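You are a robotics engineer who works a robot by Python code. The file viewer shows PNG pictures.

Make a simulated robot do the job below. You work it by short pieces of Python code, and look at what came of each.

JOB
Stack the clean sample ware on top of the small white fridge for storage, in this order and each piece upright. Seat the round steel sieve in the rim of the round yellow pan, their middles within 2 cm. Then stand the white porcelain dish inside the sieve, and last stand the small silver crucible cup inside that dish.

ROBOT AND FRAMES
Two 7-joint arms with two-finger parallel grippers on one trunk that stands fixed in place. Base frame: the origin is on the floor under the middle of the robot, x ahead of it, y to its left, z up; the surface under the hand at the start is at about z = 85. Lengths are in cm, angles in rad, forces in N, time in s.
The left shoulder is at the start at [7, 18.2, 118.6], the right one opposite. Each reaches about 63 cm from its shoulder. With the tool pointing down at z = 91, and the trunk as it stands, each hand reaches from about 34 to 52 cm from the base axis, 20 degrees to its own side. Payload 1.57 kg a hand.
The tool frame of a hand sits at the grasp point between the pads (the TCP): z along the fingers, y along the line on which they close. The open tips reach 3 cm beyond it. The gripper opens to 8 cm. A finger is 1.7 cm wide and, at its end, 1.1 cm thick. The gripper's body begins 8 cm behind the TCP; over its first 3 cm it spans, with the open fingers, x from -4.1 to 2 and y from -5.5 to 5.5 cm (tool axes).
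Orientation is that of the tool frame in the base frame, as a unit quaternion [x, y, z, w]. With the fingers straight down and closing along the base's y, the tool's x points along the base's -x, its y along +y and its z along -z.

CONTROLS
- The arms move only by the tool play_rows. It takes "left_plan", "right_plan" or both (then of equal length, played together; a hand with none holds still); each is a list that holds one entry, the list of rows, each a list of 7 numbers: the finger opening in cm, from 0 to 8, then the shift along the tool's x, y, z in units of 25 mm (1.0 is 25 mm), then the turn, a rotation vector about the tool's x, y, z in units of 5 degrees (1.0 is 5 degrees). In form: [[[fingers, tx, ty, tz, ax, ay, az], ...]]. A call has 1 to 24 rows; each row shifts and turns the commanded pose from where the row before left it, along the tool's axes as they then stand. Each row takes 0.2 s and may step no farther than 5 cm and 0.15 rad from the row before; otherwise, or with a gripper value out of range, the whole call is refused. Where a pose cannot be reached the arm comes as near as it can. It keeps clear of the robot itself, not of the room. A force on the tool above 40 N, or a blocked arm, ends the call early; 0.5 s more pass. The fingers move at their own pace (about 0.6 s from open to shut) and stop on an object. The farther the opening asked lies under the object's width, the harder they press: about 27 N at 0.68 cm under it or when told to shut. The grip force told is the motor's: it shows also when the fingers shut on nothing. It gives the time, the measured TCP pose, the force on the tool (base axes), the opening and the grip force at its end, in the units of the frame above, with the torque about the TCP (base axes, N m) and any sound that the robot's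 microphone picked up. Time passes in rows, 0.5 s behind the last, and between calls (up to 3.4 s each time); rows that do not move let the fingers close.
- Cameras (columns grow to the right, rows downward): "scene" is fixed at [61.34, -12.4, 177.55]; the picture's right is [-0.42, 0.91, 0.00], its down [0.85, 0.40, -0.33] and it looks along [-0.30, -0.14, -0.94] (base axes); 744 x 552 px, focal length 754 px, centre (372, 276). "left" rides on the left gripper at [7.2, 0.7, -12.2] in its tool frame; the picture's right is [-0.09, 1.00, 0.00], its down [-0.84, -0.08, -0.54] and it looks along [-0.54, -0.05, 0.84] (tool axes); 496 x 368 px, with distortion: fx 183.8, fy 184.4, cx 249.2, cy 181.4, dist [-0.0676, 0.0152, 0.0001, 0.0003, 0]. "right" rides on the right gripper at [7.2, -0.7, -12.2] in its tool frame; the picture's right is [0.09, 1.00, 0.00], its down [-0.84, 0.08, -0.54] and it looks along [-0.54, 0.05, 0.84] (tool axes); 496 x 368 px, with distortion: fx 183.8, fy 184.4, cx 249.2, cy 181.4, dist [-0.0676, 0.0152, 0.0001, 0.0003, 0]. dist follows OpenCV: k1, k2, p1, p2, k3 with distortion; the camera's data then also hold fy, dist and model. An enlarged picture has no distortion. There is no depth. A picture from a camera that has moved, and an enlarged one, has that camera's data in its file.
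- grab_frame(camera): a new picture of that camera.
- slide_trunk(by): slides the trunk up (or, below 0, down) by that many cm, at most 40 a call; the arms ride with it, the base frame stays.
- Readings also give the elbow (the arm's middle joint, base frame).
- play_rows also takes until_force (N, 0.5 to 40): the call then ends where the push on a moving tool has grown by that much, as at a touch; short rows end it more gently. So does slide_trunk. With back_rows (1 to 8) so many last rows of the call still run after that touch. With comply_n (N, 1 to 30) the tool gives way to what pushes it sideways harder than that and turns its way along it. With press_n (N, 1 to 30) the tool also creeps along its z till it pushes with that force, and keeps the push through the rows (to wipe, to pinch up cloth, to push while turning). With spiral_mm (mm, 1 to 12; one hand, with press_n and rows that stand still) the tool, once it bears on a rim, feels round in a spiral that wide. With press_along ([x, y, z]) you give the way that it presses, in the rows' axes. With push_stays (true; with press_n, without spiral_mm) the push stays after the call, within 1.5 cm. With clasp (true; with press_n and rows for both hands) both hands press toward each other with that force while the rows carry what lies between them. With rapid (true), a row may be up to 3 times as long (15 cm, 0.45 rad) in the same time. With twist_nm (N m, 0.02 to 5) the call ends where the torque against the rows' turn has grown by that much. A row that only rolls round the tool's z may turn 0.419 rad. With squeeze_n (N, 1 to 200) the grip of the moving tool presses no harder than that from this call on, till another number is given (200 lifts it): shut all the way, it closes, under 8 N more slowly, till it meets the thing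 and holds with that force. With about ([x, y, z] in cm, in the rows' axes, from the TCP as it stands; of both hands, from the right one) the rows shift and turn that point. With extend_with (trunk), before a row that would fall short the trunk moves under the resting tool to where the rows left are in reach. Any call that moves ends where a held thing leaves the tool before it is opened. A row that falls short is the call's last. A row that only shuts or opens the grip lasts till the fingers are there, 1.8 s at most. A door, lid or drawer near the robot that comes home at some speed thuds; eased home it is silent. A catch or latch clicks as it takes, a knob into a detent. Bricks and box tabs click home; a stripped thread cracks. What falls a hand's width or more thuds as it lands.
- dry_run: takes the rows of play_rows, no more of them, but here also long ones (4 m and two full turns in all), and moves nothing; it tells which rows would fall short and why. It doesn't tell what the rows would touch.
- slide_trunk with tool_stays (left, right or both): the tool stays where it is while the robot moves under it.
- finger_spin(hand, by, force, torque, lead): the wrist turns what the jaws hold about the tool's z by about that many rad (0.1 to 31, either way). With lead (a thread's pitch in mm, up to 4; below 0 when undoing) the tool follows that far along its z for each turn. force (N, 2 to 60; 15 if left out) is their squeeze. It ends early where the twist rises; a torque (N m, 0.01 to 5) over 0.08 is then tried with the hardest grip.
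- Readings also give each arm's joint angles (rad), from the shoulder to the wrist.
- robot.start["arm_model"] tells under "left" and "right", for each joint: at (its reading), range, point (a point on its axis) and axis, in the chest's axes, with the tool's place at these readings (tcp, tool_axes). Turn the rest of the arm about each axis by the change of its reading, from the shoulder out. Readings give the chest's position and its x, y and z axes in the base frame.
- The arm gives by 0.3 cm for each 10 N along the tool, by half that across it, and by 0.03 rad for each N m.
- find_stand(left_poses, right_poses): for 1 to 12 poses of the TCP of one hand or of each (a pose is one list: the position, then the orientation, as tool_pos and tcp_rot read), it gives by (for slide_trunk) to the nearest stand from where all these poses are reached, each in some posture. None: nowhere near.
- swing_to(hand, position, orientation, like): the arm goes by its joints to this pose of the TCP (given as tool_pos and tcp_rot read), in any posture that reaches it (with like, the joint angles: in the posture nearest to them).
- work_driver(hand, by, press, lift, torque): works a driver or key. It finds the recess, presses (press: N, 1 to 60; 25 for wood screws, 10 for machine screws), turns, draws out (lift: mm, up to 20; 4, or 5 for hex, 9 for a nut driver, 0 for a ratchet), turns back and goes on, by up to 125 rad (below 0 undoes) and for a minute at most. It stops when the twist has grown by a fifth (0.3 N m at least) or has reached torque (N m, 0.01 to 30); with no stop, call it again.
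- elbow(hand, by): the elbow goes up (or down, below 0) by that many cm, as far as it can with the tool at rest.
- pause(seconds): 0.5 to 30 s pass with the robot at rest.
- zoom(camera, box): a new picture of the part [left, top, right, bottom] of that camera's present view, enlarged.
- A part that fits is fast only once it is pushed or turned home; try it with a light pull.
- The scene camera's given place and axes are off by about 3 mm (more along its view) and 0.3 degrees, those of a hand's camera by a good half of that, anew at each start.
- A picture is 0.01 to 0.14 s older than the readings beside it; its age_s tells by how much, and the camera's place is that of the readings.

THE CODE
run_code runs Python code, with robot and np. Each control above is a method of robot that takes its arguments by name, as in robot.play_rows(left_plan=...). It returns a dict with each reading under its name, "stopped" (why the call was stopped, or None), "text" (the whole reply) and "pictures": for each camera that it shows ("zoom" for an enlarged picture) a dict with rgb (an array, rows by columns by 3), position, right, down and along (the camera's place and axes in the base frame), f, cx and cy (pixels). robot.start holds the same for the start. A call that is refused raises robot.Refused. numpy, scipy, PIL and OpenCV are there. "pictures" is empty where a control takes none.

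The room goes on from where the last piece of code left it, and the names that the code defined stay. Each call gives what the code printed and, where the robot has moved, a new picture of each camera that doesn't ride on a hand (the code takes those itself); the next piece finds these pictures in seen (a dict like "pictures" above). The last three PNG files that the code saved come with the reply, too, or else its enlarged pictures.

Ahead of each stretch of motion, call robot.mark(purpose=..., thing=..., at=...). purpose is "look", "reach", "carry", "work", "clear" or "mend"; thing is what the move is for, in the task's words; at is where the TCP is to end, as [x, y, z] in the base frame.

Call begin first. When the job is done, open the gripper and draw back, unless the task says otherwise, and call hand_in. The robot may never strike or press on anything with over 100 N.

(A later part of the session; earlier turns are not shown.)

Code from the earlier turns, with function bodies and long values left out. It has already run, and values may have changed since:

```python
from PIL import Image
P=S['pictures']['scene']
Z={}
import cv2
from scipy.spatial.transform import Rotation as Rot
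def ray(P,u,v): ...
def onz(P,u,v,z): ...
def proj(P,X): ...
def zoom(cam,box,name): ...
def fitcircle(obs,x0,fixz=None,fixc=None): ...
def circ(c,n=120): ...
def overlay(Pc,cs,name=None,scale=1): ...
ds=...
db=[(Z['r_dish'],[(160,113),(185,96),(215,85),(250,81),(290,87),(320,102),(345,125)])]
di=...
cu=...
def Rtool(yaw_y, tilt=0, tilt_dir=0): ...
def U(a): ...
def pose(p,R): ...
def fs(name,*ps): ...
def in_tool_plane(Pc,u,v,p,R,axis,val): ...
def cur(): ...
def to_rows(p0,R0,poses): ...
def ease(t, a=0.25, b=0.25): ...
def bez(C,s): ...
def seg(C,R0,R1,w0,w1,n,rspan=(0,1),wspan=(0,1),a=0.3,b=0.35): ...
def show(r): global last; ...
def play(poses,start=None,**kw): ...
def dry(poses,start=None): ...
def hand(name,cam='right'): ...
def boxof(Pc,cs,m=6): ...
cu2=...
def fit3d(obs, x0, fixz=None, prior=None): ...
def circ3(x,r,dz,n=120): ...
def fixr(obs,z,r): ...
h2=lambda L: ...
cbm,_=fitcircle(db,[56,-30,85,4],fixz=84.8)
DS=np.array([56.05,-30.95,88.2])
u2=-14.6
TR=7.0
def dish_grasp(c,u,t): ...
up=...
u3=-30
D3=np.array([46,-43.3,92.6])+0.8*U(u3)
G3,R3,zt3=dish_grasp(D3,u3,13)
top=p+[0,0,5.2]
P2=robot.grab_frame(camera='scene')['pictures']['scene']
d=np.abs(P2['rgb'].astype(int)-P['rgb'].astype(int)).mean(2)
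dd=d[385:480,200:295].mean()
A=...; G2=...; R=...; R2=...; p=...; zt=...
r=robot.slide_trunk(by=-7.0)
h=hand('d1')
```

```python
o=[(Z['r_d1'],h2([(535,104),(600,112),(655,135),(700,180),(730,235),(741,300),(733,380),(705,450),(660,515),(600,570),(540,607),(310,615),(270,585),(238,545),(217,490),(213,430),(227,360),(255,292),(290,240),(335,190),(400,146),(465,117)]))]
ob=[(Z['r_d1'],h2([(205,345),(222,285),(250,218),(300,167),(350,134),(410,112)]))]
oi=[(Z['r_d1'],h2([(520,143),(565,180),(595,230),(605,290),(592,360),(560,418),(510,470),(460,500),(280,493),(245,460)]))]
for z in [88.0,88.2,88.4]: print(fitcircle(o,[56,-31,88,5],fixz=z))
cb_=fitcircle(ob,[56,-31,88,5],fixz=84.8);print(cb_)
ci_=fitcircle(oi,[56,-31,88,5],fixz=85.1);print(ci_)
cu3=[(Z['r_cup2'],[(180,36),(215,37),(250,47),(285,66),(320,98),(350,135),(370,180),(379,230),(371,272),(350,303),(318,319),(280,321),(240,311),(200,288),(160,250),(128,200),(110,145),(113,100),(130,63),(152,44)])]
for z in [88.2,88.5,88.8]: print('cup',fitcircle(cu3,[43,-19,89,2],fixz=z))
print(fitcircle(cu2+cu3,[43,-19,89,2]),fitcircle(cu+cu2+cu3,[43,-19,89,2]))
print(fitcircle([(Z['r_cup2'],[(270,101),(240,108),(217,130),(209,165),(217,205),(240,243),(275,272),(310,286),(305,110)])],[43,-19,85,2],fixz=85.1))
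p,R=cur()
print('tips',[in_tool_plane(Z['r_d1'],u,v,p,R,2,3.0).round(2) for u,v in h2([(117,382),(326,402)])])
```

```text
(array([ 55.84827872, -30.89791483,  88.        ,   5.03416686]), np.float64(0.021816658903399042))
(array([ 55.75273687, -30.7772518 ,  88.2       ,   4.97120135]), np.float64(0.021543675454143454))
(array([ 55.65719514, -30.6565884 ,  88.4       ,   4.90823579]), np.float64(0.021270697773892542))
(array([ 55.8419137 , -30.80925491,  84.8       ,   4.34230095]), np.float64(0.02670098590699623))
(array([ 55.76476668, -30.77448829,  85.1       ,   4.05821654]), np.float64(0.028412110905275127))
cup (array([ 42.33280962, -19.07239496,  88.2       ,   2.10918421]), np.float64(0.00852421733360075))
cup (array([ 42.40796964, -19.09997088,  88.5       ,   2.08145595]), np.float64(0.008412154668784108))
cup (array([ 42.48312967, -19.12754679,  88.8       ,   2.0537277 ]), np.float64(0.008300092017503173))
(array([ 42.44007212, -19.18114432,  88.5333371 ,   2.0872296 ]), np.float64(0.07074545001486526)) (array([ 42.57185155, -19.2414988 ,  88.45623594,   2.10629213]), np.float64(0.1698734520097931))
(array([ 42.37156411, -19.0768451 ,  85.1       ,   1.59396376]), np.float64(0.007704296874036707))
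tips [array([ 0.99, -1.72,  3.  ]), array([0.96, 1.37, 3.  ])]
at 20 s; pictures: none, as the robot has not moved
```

```python
DS=np.array([55.9,-30.95,88.2]);G2,R2,zt=dish_grasp(DS,u2,15)
p,R=cur()
A=seg([p,G2],R,R2,3,2.2,4,wspan=(0.5,1))+[(G2,R2,0),(G2,R2,0)]
robot.mark(purpose='reach',thing='white porcelain dish',at=[float(v) for v in G2])
play(A,squeeze_n=18)
h=hand('d2');zoom('right',[225,85,385,235],'r_d2');zoom('scene',[190,360,320,490],'s_d2');
```

```text
stopped: None
t: 22.8
right_tool_pos: [50.96, -29.78, 88.95]
right_tcp_rot: [0.785, 0.605, 0.079, 0.105]
right_force: [0.0, -0.3, 0.4]
right_mean force: [-0.2, 0.09, 0.36]
right_ft_torque: [0.01, 0.03, -0.02]
right_width: 0.2
right_grasp_force: 16.5
right_joint angles: [1.194, 0.579, -0.77, 0.913, 0.846, -1.555, 1.944]
right_elbow: [25.07, -28.79, 105.94]
right joints allow a turn about the tool's z of: [1.571, -5.061]
trunk travel left (down, up): [-75.3, 18.7]
chest position: [0.48, -0.29, 111.61]
err [ 0.02 -0.12 -0.17] [-0.19 -0.06 -0.18]
r_d2 {'position': array([ 49.  , -21.82, 100.43]), 'right': array([ 0.9539, -0.1518,  0.2591]), 'down': array([-0.2746, -0.7904,  0.5477]), 'along': array([ 0.1216, -0.5935, -0.7956]), 'f': 433.1, 'cx': 109.0, 'cy': 237.9, 'age_s': 0.027} (369, 496, 3)
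s_d2 {'position': array([ 61.34, -12.4 , 177.55]), 'right': array([-0.422 ,  0.9066,  0.    ]), 'down': array([ 0.8546,  0.3978, -0.3339]), 'along': array([-0.3027, -0.1409, -0.9426]), 'f': 3201.4, 'cx': 868.8, 'cy': -356.7, 'age_s': 0.119} (552, 744, 3)
at 23 s; pictures: scene, h_d2.png, z_r_d2.png, z_s_d2.png
```

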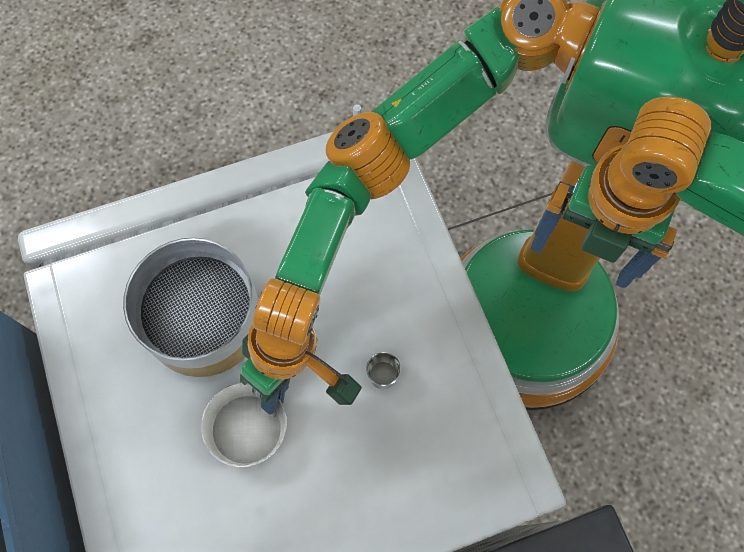

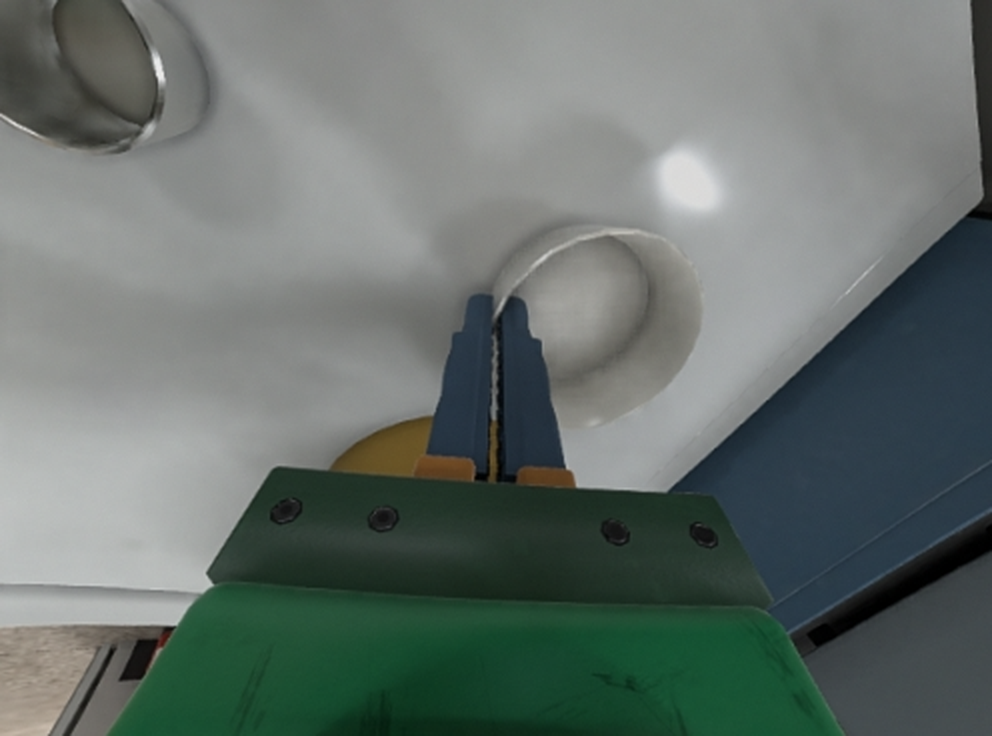

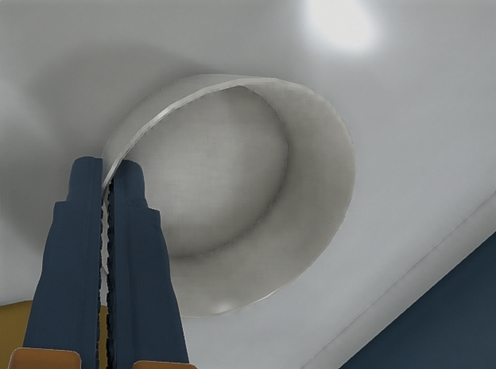

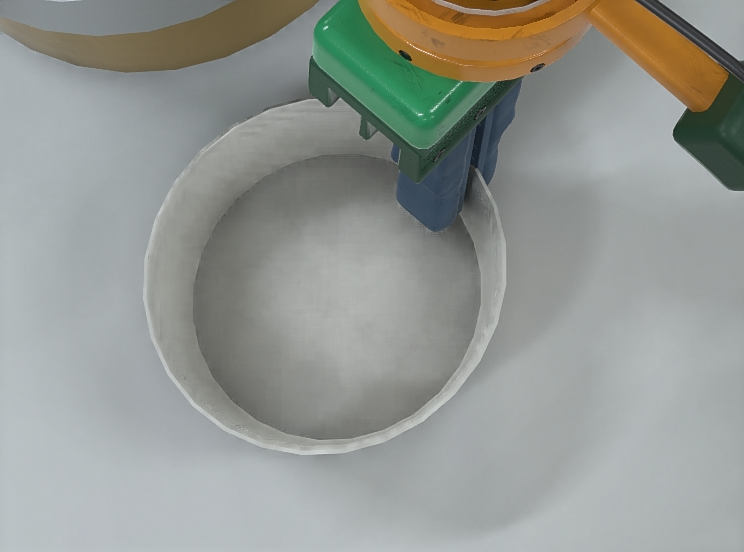

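```python
sr=[(300,99),(255,113),(210,142),(175,180),(152,230),(143,290),(155,350),(185,395),(225,431),(270,449),(320,455),(370,446),(415,424),(460,385),(490,335),(506,275),(503,225),(490,185)]
si=[(340,154),(295,161),(250,184),(215,222),(196,270),(195,325),(215,378),(250,415),(290,434),(478,270)]
rr=[(255,77),(290,81),(320,96),(342,120),(354,155),(352,195),(336,232),(308,267),(270,296),(230,312),(215,85),(180,100),(150,120),(125,148),(110,172)]
ri=[(260,96),(280,118),(289,150),(284,185),(265,218),(235,243),(200,256),(175,257)]
Os=[(Z['s_d2'],sr,4.97,0),(Z['s_d2'],si,4.08,3.1)];Or=[(Z['r_d2'],rr,4.97,0),(Z['r_d2'],ri,4.06,3.1)]
for n,O in dict(scene=Os,right=Or,both=Os+Or).items():
    x,e=fit3d(O,[56,-31,88.2,0,0]);print(n,x[:3].round(2),np.degrees(x[3:]).round(1),round(e,3))
print('before: scene',fit3d([(Z['dish'],ds[0][1],4.97,0),(Z['dish'],di[0][1],4.08,3.1)],[56,-31,88.2,0,0]),'right',fit3d([(Z['r_d1'],o[0][1],4.97,0),(Z['r_d1'],oi[0][1],4.06,3.1)],[56,-31,88.2,0,0]))
s5=[(Z['s5'],[(375,36),(420,41),(465,56),(505,78),(545,115),(330,39),(285,51),(240,73),(200,103),(165,143),(140,185),(125,235),(121,285),(133,350),(160,400),(200,440),(250,467),(300,479),(345,480),(390,472),(440,453),(480,426)])]
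print('sieve',fitcircle(s5,[46,-43,93.75,7.5],fixz=93.75))
```

```text
scene [ 55.71 -31.58  88.38] [-4.3  1.3] 0.03
right [ 55.49 -31.49  88.2 ] [-5.1  2.9] 0.022
both [ 55.67 -31.6   88.01] [-4.9  3.4] 0.051
before: scene (array([ 5.61123486e+01, -3.09970710e+01,  8.82476958e+01, -1.58288009e-03,
        4.59937504e-03]), np.float64(0.025036491038094744)) right (array([ 5.57555056e+01, -3.07883090e+01,  8.81719192e+01, -6.07014209e-03,
        5.26872744e-04]), np.float64(0.025463204111598397))
sieve (array([ 45.91661389, -43.36225657,  93.75      ,   7.47837443]), np.float64(0.05494098876504541))
at 23 s; pictures: none, as the robot has not moved
```

```python
p,R=cur()
d0=np.array([55.7,-31.6,88.3]);n0=np.array([np.radians(-4.4),np.radians(1.7),1]);n0/=np.linalg.norm(n0)
offd=R.inv().apply(d0-p);nd=R.inv().apply(n0);print(offd,nd)
def level(R,nd):
    n=R.apply(nd);ax=np.cross(n,[0,0,1]);return Rot.from_rotvec(ax/np.linalg.norm(ax)*np.arcsin(np.linalg.norm(ax)))*R
R3=Rot.from_euler('z',-14,degrees=True)*level(R,nd)
v=R3.apply(offd);print('dish from tcp',v,'tool z',R3.apply([0,0,1]))
uu=np.r_[v[:2]/np.linalg.norm(v[:2]),0]
SC=np.array([45.93,-43.36,93.75])
d_end=np.r_[SC[:2],92.6]+0.85*uu
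d1=d_end+[0,0,4.3]
Bc=seg([d0,d0+[-0.3,0.3,9],d0+[-1.8,1.8,16],d1+[1.5,2,5.5],d1+[0,0,3.5],d1],R,R3,0,0,20,rspan=(0.4,0.92))
for q,Q,w in Bc: print(q.round(1),'centre dist',round(np.linalg.norm(q[:2]-SC[:2]),1),'bottom',round(q[2]-3.8,1))
B=[(q-Q.apply(offd),Q,w) for q,Q,w in Bc]
dry(B+[(B[-1][0]-[0,0,4.6],R3,0)]);
```

```text
[-0.54859916  4.70329992  1.94435307] [ 0.00605594  0.18096479 -0.98347093]
dish from tcp [ 4.10128129 -2.87211301 -1.06440532] tool z [ 0.16147128 -0.08192653 -0.98347093]
[ 55.7 -31.6  88.5] centre dist 15.3 bottom 84.7
[ 55.7 -31.6  89. ] centre dist 15.3 bottom 85.2
[ 55.6 -31.5  89.8] centre dist 15.3 bottom 86.0
[ 55.6 -31.5  91. ] centre dist 15.3 bottom 87.2
[ 55.4 -31.5  92.5] centre dist 15.2 bottom 88.7
[ 55.1 -31.5  94.3] centre dist 15.0 bottom 90.5
[ 54.7 -31.8  96.3] centre dist 14.5 bottom 92.5
[ 54.1 -32.3  98.1] centre dist 13.7 bottom 94.3
[ 53.2 -33.3  99.6] centre dist 12.4 bottom 95.8
[ 52.2 -34.7 100.7] centre dist 10.7 bottom 96.9
[ 51.1 -36.3 101.2] centre dist 8.7 bottom 97.4
[ 50.1 -38.  101.4] centre dist 6.7 bottom 97.6
[ 49.  -39.8 101.2] centre dist 4.8 bottom 97.4
[ 48.1 -41.3 100.7] centre dist 3.0 bottom 96.9
[ 47.4 -42.5  99.9] centre dist 1.7 bottom 96.1
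[ 47.  -43.3  99.1] centre dist 1.0 bottom 95.3
[ 46.7 -43.7  98.2] centre dist 0.9 bottom 94.4
[ 46.6 -43.8  97.5] centre dist 0.9 bottom 93.7
[ 46.6 -43.8  97. ] centre dist 0.9 bottom 93.2
[ 46.6 -43.8  96.9] centre dist 0.9 bottom 93.1
every row is in reach
at 23 s; pictures: scene
```

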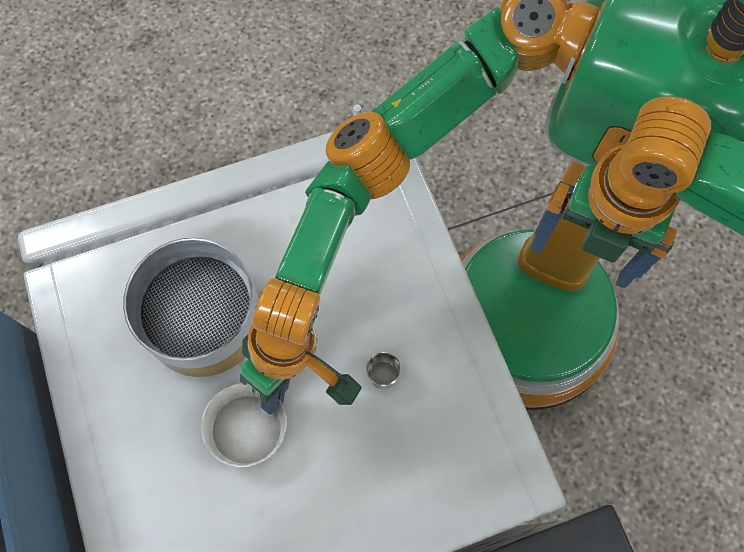

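```python
robot.mark(purpose='carry',thing='white porcelain dish',at=[float(v) for v in B[-1][0]-[0,0,4.3]])
play(B)
zoom('scene',[100,215,280,385],'s_d3');zoom('right',[175,70,385,240],'r_d3')
h=hand('l_d3','left');zoom('left',boxof(h,[[*SC,7.5],[SC[0],SC[1],85,7.5],[*d1,5]],6),'l_d3')
for n in ['s_d3','r_d3','l_d3']:
    Image.fromarray(cv2.resize(Z[n]['rgb'],None,fx=2,fy=2,interpolation=cv2.INTER_CUBIC)).save(f'big_{n}.png')
```

```text
stopped: None
t: 27.1
right_tool_pos: [42.66, -40.9, 98.04]
right_tcp_rot: [0.856, 0.509, 0.05, 0.076]
right_force: [-0.6, 0.7, -1.3]
right_ft_torque: [0.06, 0.04, -0.03]
right_width: 0.2
right_grasp_force: 16.4
right_joint angles: [1.337, 0.946, -0.677, 1.038, 0.976, -1.901, 1.932]
right_elbow: [20.75, -34.81, 110.0]
right joints allow a turn about the tool's z of: [1.222, -4.887]
trunk travel left (down, up): [-75.3, 18.7]
chest position: [0.33, -0.1, 111.48]
err [0.14 0.08 0.08] [ 0.11 -0.06  0.3 ]
s_d3 {'position': array([ 61.34, -12.4 , 177.55]), 'right': array([-0.422 ,  0.9066,  0.    ]), 'down': array([ 0.8546,  0.3978, -0.3339]), 'along': array([-0.3027, -0.1409, -0.9426]), 'f': 2448.1, 'cx': 963.0, 'cy': 198.1, 'age_s': 0.069} (552, 744, 3)
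r_d3 {'position': array([ 43.39, -33.28, 109.85]), 'right': array([ 0.905 , -0.3861,  0.1786]), 'down': array([-0.418 , -0.7291,  0.5418]), 'along': array([-0.0789, -0.565 , -0.8213]), 'f': 381.0, 'cx': 179.0, 'cy': 242.7, 'age_s': 0.044} (369, 496, 3)
l_d3 {'position': array([ 20.47,  -3.61, 121.04]), 'right': array([ 8.860e-02,  9.961e-01, -5.000e-04]), 'down': array([ 0.838 , -0.0743,  0.5406]), 'along': array([ 0.5384, -0.0483, -0.8413]), 'f': 701.6, 'cx': 898.2, 'cy': 50.8, 'age_s': 0.04} (369, 496, 3)
at 27 s; pictures: scene, big_s_d3.png, big_r_d3.png, big_l_d3.png
```

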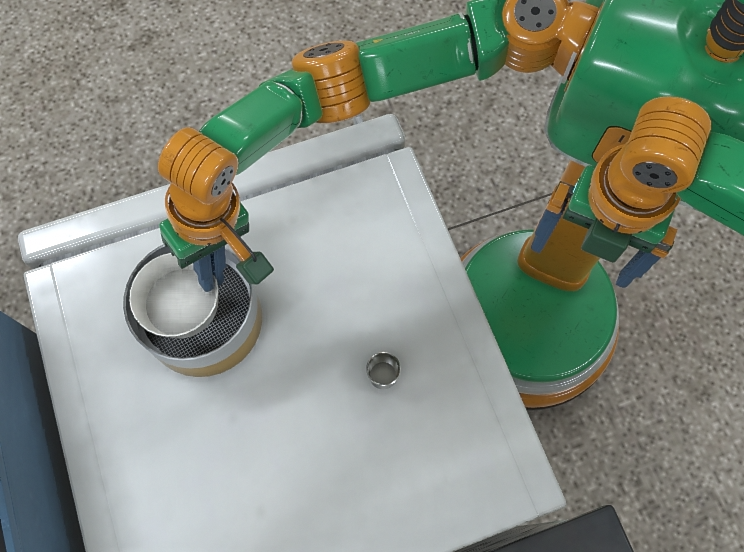

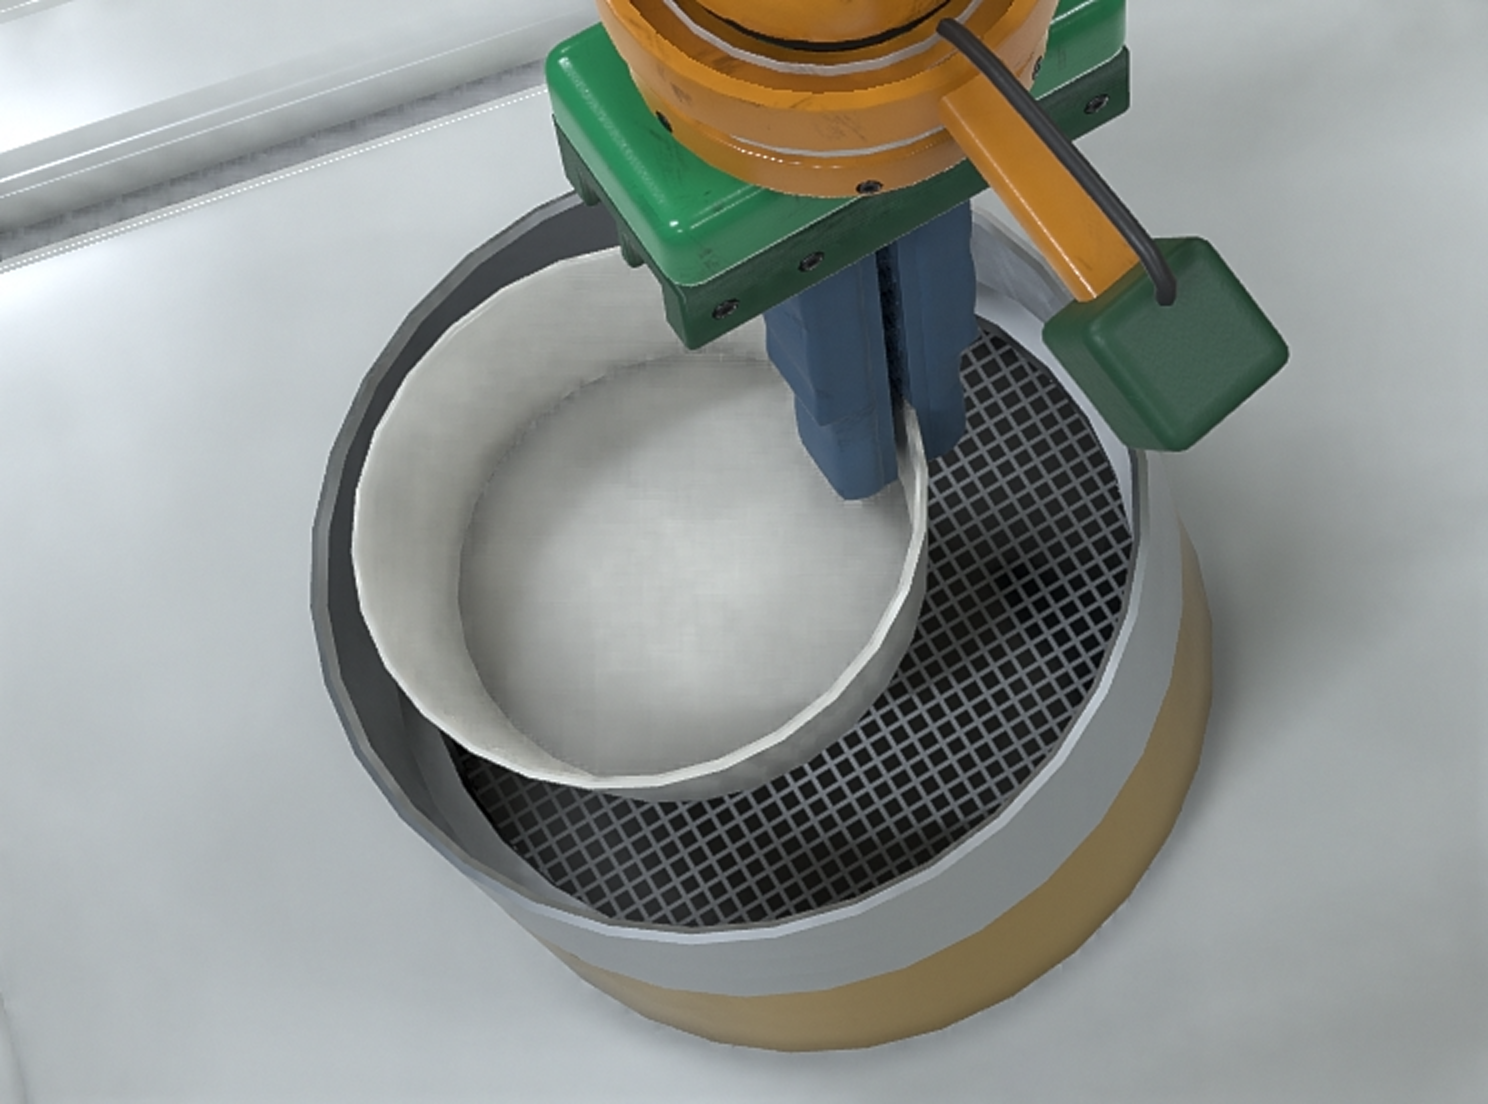

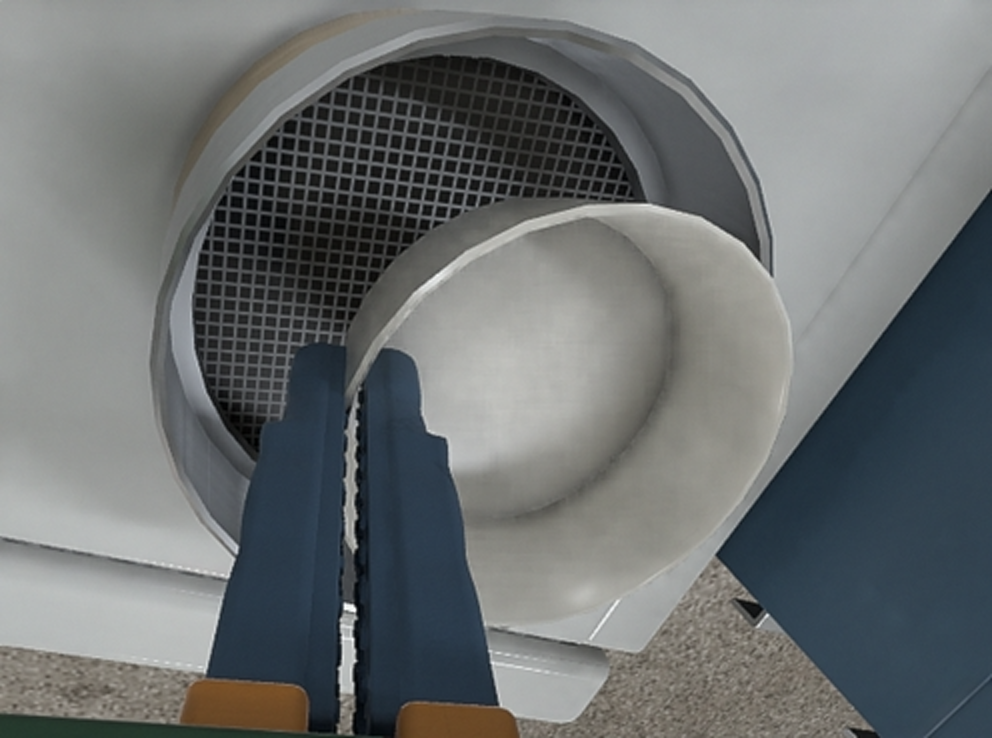

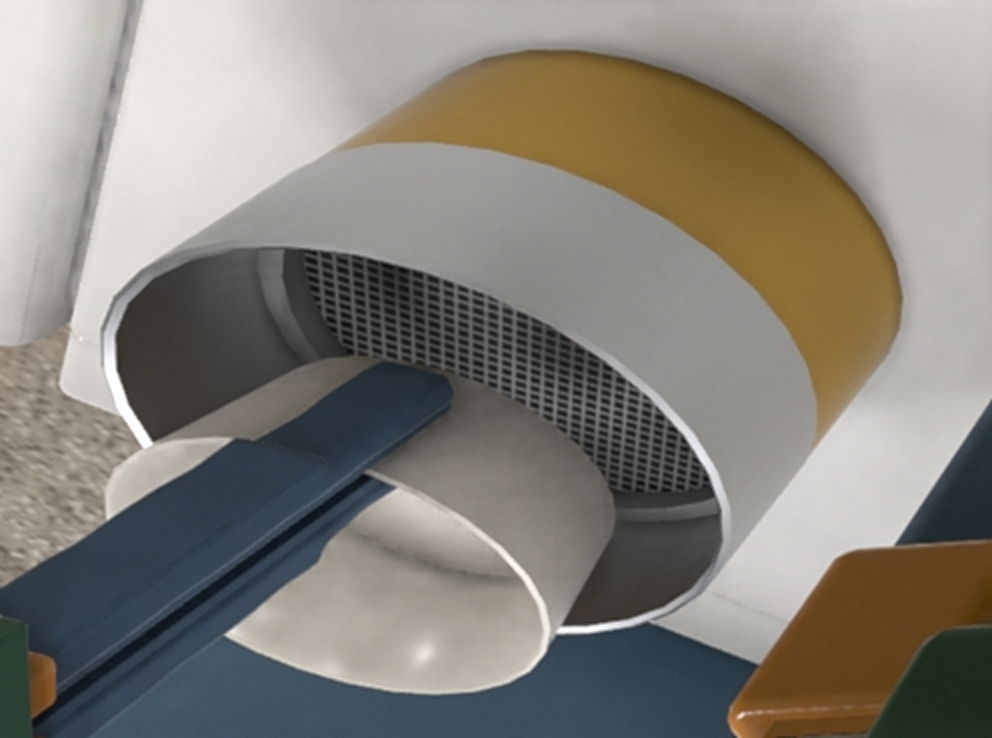

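```python
sr=h2([(612,247),(550,265),(490,298),(430,355),(380,425),(355,495),(354,570),(380,660),(425,718),(480,757),(540,780),(610,790),(690,780),(765,752),(830,705),(885,640),(918,570),(928,490)])
si=h2([(700,358),(630,363),(565,395),(505,450),(468,520),(460,600),(478,670),(515,725),(560,760)])
rr=h2([(640,203),(700,216),(745,245),(778,290),(792,350),(783,415),(755,480),(712,535),(660,575),(600,607),(560,209),(495,234),(440,271),(400,308),(368,352)])
ri=h2([(620,232),(655,265),(672,320),(665,385),(638,440),(595,483),(545,510),(500,520)])
Os=[(Z['s_d3'],sr,4.97,0),(Z['s_d3'],si,4.08,3.1)];Or=[(Z['r_d3'],rr,4.97,0),(Z['r_d3'],ri,4.06,3.1)]
for n,O in dict(scene=Os,right=Or).items():
    x,e=fit3d(O,[46,-43,97,0,0]);print(n,x[:3].round(2),np.degrees(x[3:]).round(1),round(e,3))
rs=h2([(490,24),(570,25),(635,43),(690,78),(735,128),(765,195),(774,250),(420,30),(350,57),(290,100),(235,155),(188,222),(160,295),(150,370),(160,440),(195,510),(230,552)])
cs_,e=fitcircle([(Z['r_d3'],rs)],[46,-43,93.75,7.5],fixz=93.75);print('sieve (right cam)',cs_,e)
ss_=h2([(310,600),(318,515),(360,385),(415,305),(480,240),(560,198),(325,690),(365,775),(425,845),(500,900),(600,935),(690,942),(780,936),(860,914),(935,878),(1005,825),(1065,760),(1112,680),(1142,580),(1148,480)])
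print('sieve (scene)',fitcircle([(Z['s_d3'],ss_)],[46,-43,93.75,7.5],fixz=93.75))
p,R=cur()
for w in [0.2,1.0]:
    print(w,[np.linalg.norm((p+R.apply([sx,-w/2-1.8,-0.3]))[:2]-cs_[:2]).round(2) for sx in (-0.85,0.85)])
```

```text
scene [ 46.81 -43.65  97.2 ] [ 0.3 -0.8] 0.034
right [ 46.48 -43.47  97.  ] [0.4 0.5] 0.022
sieve (right cam) [ 45.55452567 -43.13648829  93.75         7.67242927] 0.02894268439175332
sieve (scene) (array([ 45.89817058, -43.31764243,  93.75      ,   7.52587779]), np.float64(0.02994606847731516))
0.2 [np.float64(5.54), np.float64(5.72)]
1.0 [np.float64(5.93), np.float64(6.1)]
at 27 s; pictures: none, as the robot has not moved
```

```python
p,R=cur()
zs=[0.4,0.9,1.4,1.9,2.4,2.9,3.35,3.7,3.95,4.15,4.35,4.55,4.75,4.95]
A=[(p+np.array([-0.45,0.1,0])*min(1,z/2.4)-[0,0,z],R,0) for z in zs]
play(A,until_force=3.0)
print('descended',p[2]-cur()[0][2])
zoom('scene',[100,215,280,385],'s_d4');zoom('right',[175,70,385,240],'r_d4');zoom('left',boxof(h,[[*SC,7.5],[SC[0],SC[1],85,7.5],[*d1,5]],6),'l_d4');
```

```text
stopped: stopped in row 13 (right hand): the force on the tool changed by as much as was asked; the commanded pose now lies on the row's line, as far along as the tool got
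t: 30.2
right_tool_pos: [42.08, -40.93, 93.63]
right_tcp_rot: [0.856, 0.509, 0.051, 0.077]
right_force: [0.8, 0.0, 0.3]
right_ft_torque: [-0.03, -0.03, 0.02]
right_width: 0.2
right_grasp_force: 16.8
right_joint angles: [1.136, 1.004, -0.635, 1.154, 1.026, -1.791, 1.991]
right_elbow: [19.36, -35.96, 107.67]
right joints allow a turn about the tool's z of: [1.047, -5.061]
trunk travel left (down, up): [-75.3, 18.7]
chest position: [0.31, -0.08, 111.48]
stopped in row 13 (right hand): the force on the tool changed by as much as was asked; the commanded pose now lies on the row's line, as far along as the tool got
err [-0.13 -0.13  0.54] [-0.04 -0.16  0.  ]
descended 4.410000000000011
s_d4 {'position': array([ 61.34, -12.4 , 177.55]), 'right': array([-0.422 ,  0.9066,  0.    ]), 'down': array([ 0.8546,  0.3978, -0.3339]), 'along': array([-0.3027, -0.1409, -0.9426]), 'f': 2448.1, 'cx': 963.0, 'cy': 198.1, 'age_s': 0.121} (552, 744, 3)
r_d4 {'position': array([ 42.83, -33.37, 105.55]), 'right': array([ 0.9047, -0.3844,  0.1834]), 'down': array([-0.4194, -0.7287,  0.5412]), 'along': array([-0.0745, -0.5666, -0.8206]), 'f': 381.0, 'cx': 179.0, 'cy': 242.7, 'age_s': 0.028} (369, 496, 3)
l_d4 {'position': array([ 20.47,  -3.61, 121.03]), 'right': array([ 8.850e-02,  9.961e-01, -5.000e-04]), 'down': array([ 0.838 , -0.0742,  0.5406]), 'along': array([ 0.5384, -0.0483, -0.8413]), 'f': 701.6, 'cx': 898.2, 'cy': 50.8, 'age_s': 0.024} (369, 496, 3)
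at 30 s; pictures: scene, z_s_d4.png, z_r_d4.png, z_l_d4.png
```

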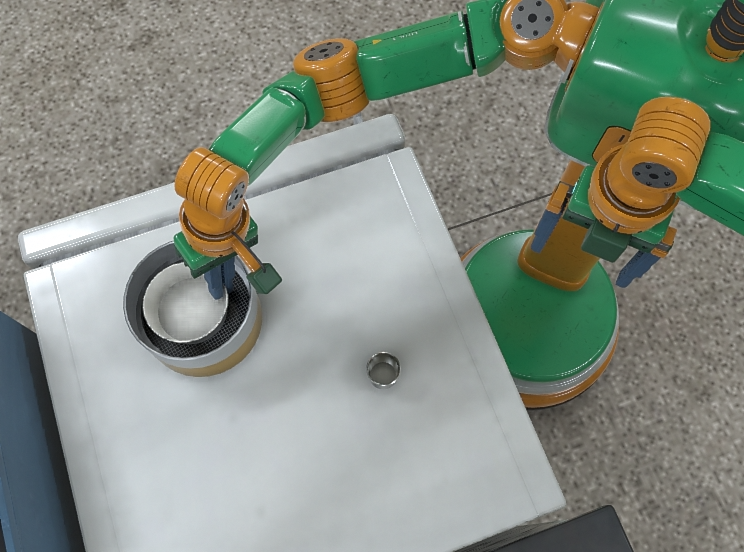

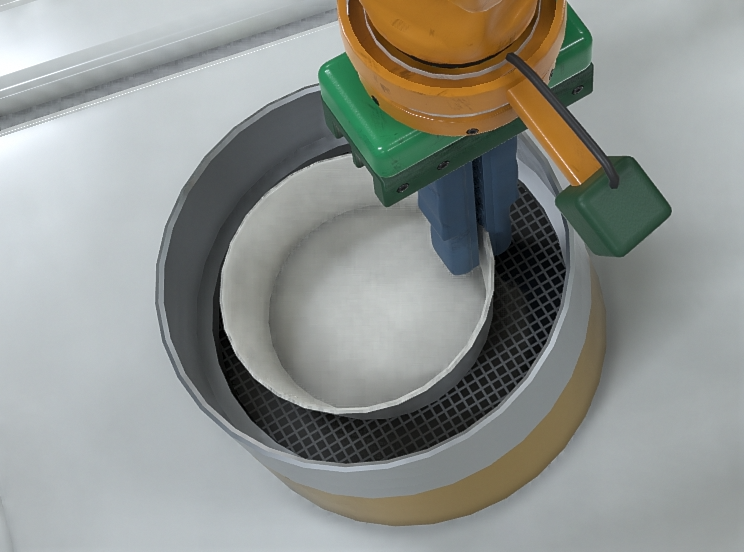

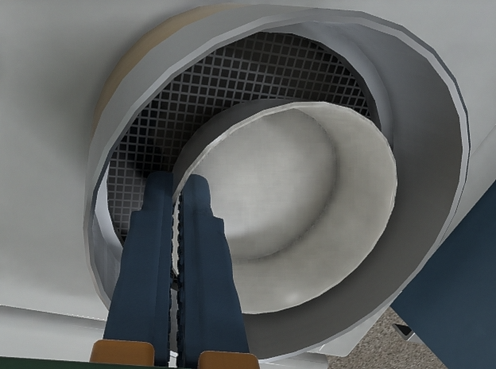

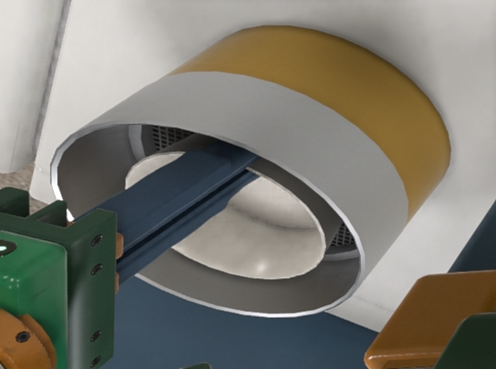

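```python
p,R=cur();zt=R.apply([0,0,1]);mid=p-2.4*zt;top=mid+[0,0,3.3]
A=[(p,R,1.2),(p,R,1.2)]+seg([p,mid,mid+[0,0,0.5],top],R,R,1.2,1.2,5,a=0.5,b=0.25)
robot.mark(purpose='clear',thing='white porcelain dish',at=[float(v) for v in top])
play(A)
zoom('scene',[350,335,420,405],'cup_b');print('cup diff',np.abs(Z['cup_b']['rgb'].astype(int)-Z['cup']['rgb']).mean())
zoom('right',[165,60,375,240],'r_d5')
CU=np.array([42.6,-19.3,88.5])
def cup_grasp(c,yaw,t):
    R=Rtool(yaw,t,yaw-90);zt=R.apply([0,0,1]);return c-[0,0,0.5]-1.5*zt,R,zt
G4,R4,zt4=cup_grasp(CU,78,22);pre4=G4-4.2*zt4
p,R=cur()
A=seg([p,p+[-0.3,5,1.8],pre4-6*zt4+[0,-2,0],pre4],R,R4,1.2,6.5,17,wspan=(0.25,0.7))
lf=np.array([27.45,-9.0,105.8])
for q,Q,w in A[::2]:
    cam=q+Q.apply([7.2,-0.7,-13]);print(q.round(1),round(w,1),'to stack',round(np.linalg.norm(q[:2]-SC[:2]),1),'cam to left finger',np.linalg.norm((cam-lf)[:2]).round(1),cam[2].round(1))
G5,R5,zt5=cup_grasp(np.array([46,-43.55,93.2]),57,22)
to_rows(p,R,A)
dry(A+[(G4,R4,5),(G4+[0,-1,8],R4,5),((G4+G5)/2+[0,0,10],R5,5),(G5+[0,0,7],R5,5),(G5,R5,5)]);
```

```text
stopped: None
t: 32.3
right_tool_pos: [41.64, -40.88, 99.32]
right_tcp_rot: [0.856, 0.51, 0.05, 0.076]
right_force: [0.0, -0.3, -0.5]
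right_ft_torque: [0.01, 0.0, 0.02]
right_width: 1.21
right_grasp_force: 0.1
right_joint angles: [1.344, 0.965, -0.644, 1.094, 0.976, -1.962, 1.944]
right_elbow: [20.45, -35.27, 109.98]
right joints allow a turn about the tool's z of: [1.047, -4.887]
trunk travel left (down, up): [-75.3, 18.7]
chest position: [0.31, -0.08, 111.48]
err [-0.04 -0.14  0.03] [0.03 0.17 0.1 ]
cup_b {'position': array([ 61.34, -12.4 , 177.55]), 'right': array([-0.422 ,  0.9066,  0.    ]), 'down': array([ 0.8546,  0.3978, -0.3339]), 'along': array([-0.3027, -0.1409, -0.9426]), 'f': 5945.4, 'cx': 269.5, 'cy': -465.3, 'age_s': 0.079} (552, 744, 3)
cup diff 14.271741565373228
r_d5 {'position': array([ 42.44, -33.08, 111.12]), 'right': array([ 0.9041, -0.387 ,  0.1813]), 'down': array([-0.4203, -0.7283,  0.5412]), 'along': array([-0.0774, -0.5655, -0.821 ]), 'f': 360.2, 'cx': 203.9, 'cy': 250.1, 'age_s': 0.02} (369, 496, 3)
[ 41.6 -40.7  99.4] 1.2 to stack 5.1 cam to left finger 28.1 112.1
[ 41.5 -39.1  99.7] 1.2 to stack 6.2 cam to left finger 25.5 112.1
[ 41.1 -35.7  99.9] 1.7 to stack 9.0 cam to left finger 21.0 111.6
[ 40.5 -31.5  99.6] 3.1 to stack 13.0 cam to left finger 16.1 110.7
[ 40.  -27.4  98.8] 4.5 to stack 17.0 cam to left finger 12.0 109.3
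[ 39.7 -23.4  97.4] 5.9 to stack 20.9 cam to left finger 8.8 107.4
[ 39.9 -20.4  95.5] 6.5 to stack 23.8 cam to left finger 7.4 105.2
[ 40.3 -19.1  93.9] 6.5 to stack 24.9 cam to left finger 7.9 103.3
[ 40.5 -18.9  93.3] 6.5 to stack 25.1 cam to left finger 8.3 102.6
every row is in reach
at 32 s; pictures: scene, z_cup_b.png, z_r_d5.png
```

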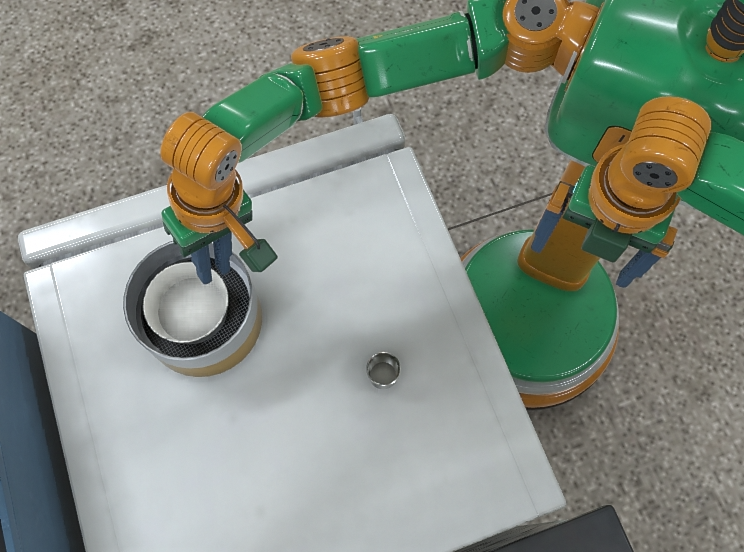

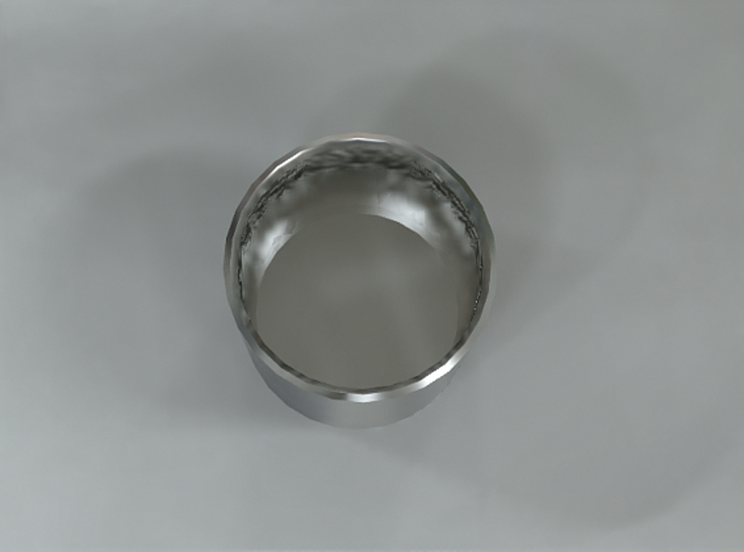

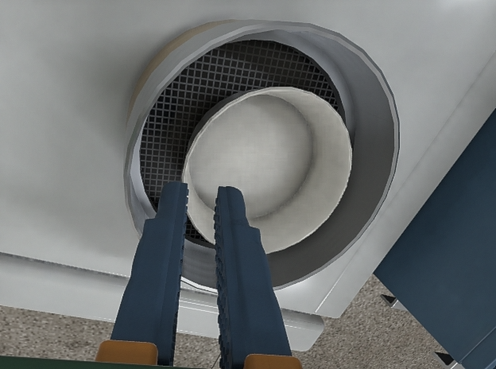

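```python
G4,R4,zt4=cup_grasp(CU,84,22);pre4=G4-3.8*zt4
p,R=cur()
A=seg([p,p+[-0.3,5,1.5],pre4-5*zt4+[0,-2,0],pre4],R,R4,1.2,6.5,18,wspan=(0.25,0.7))
r=dry(A+[(G4,R4,5)])
if 'every row' in r['text']:
    robot.mark(purpose='reach',thing='small silver crucible cup',at=[float(v) for v in G4])
    play(A)
    h=hand('c1');overlay(h,[[*CU,2.08],[CU[0],CU[1],84.8,1.77]],'h_c1.png',2)
    zoom('right',[190,105,310,195],'r_c1');zoom('scene',[115,228,270,380],'s6')
    for n in ['r_c1','s6']:
        Image.fromarray(cv2.resize(Z[n]['rgb'],None,fx=2,fy=2,interpolation=cv2.INTER_CUBIC)).save(f'z_{n}.png')
```

```text
every row is in reach
stopped: None
t: 36.4
right_tool_pos: [40.65, -18.94, 92.93]
right_tcp_rot: [0.052, 0.98, -0.012, 0.191]
right_force: [0.1, 0.2, -1.0]
right_ft_torque: [0.0, 0.03, 0.03]
right_width: 6.51
right_grasp_force: 0.1
right_joint angles: [1.234, 0.908, -1.11, 2.056, 1.11, -1.679, 1.127]
right_elbow: [21.72, -34.06, 107.42]
right joints allow a turn about the tool's z of: [2.094, -4.189]
trunk travel left (down, up): [-75.3, 18.7]
chest position: [0.27, -0.2, 111.5]
err [0.02 0.15 0.02] [-0.22 -0.05 -0.12]
r_c1 {'position': array([ 29.32, -18.44, 101.48]), 'right': array([ 0.0223,  0.9991, -0.037 ]), 'down': array([0.5745, 0.0176, 0.8183]), 'along': array([ 0.8182, -0.0395, -0.5736]), 'f': 743.0, 'cx': 244.7, 'cy': 313.5, 'age_s': 0.038} (369, 496, 3)
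s6 {'position': array([ 61.34, -12.4 , 177.55]), 'right': array([-0.422 ,  0.9066,  0.    ]), 'down': array([ 0.8546,  0.3978, -0.3339]), 'along': array([-0.3027, -0.1409, -0.9426]), 'f': 2738.0, 'cx': 1023.9, 'cy': 174.3, 'age_s': 0.097} (552, 744, 3)
at 36 s; pictures: scene, h_c1.png, z_r_c1.png, z_s6.png
```

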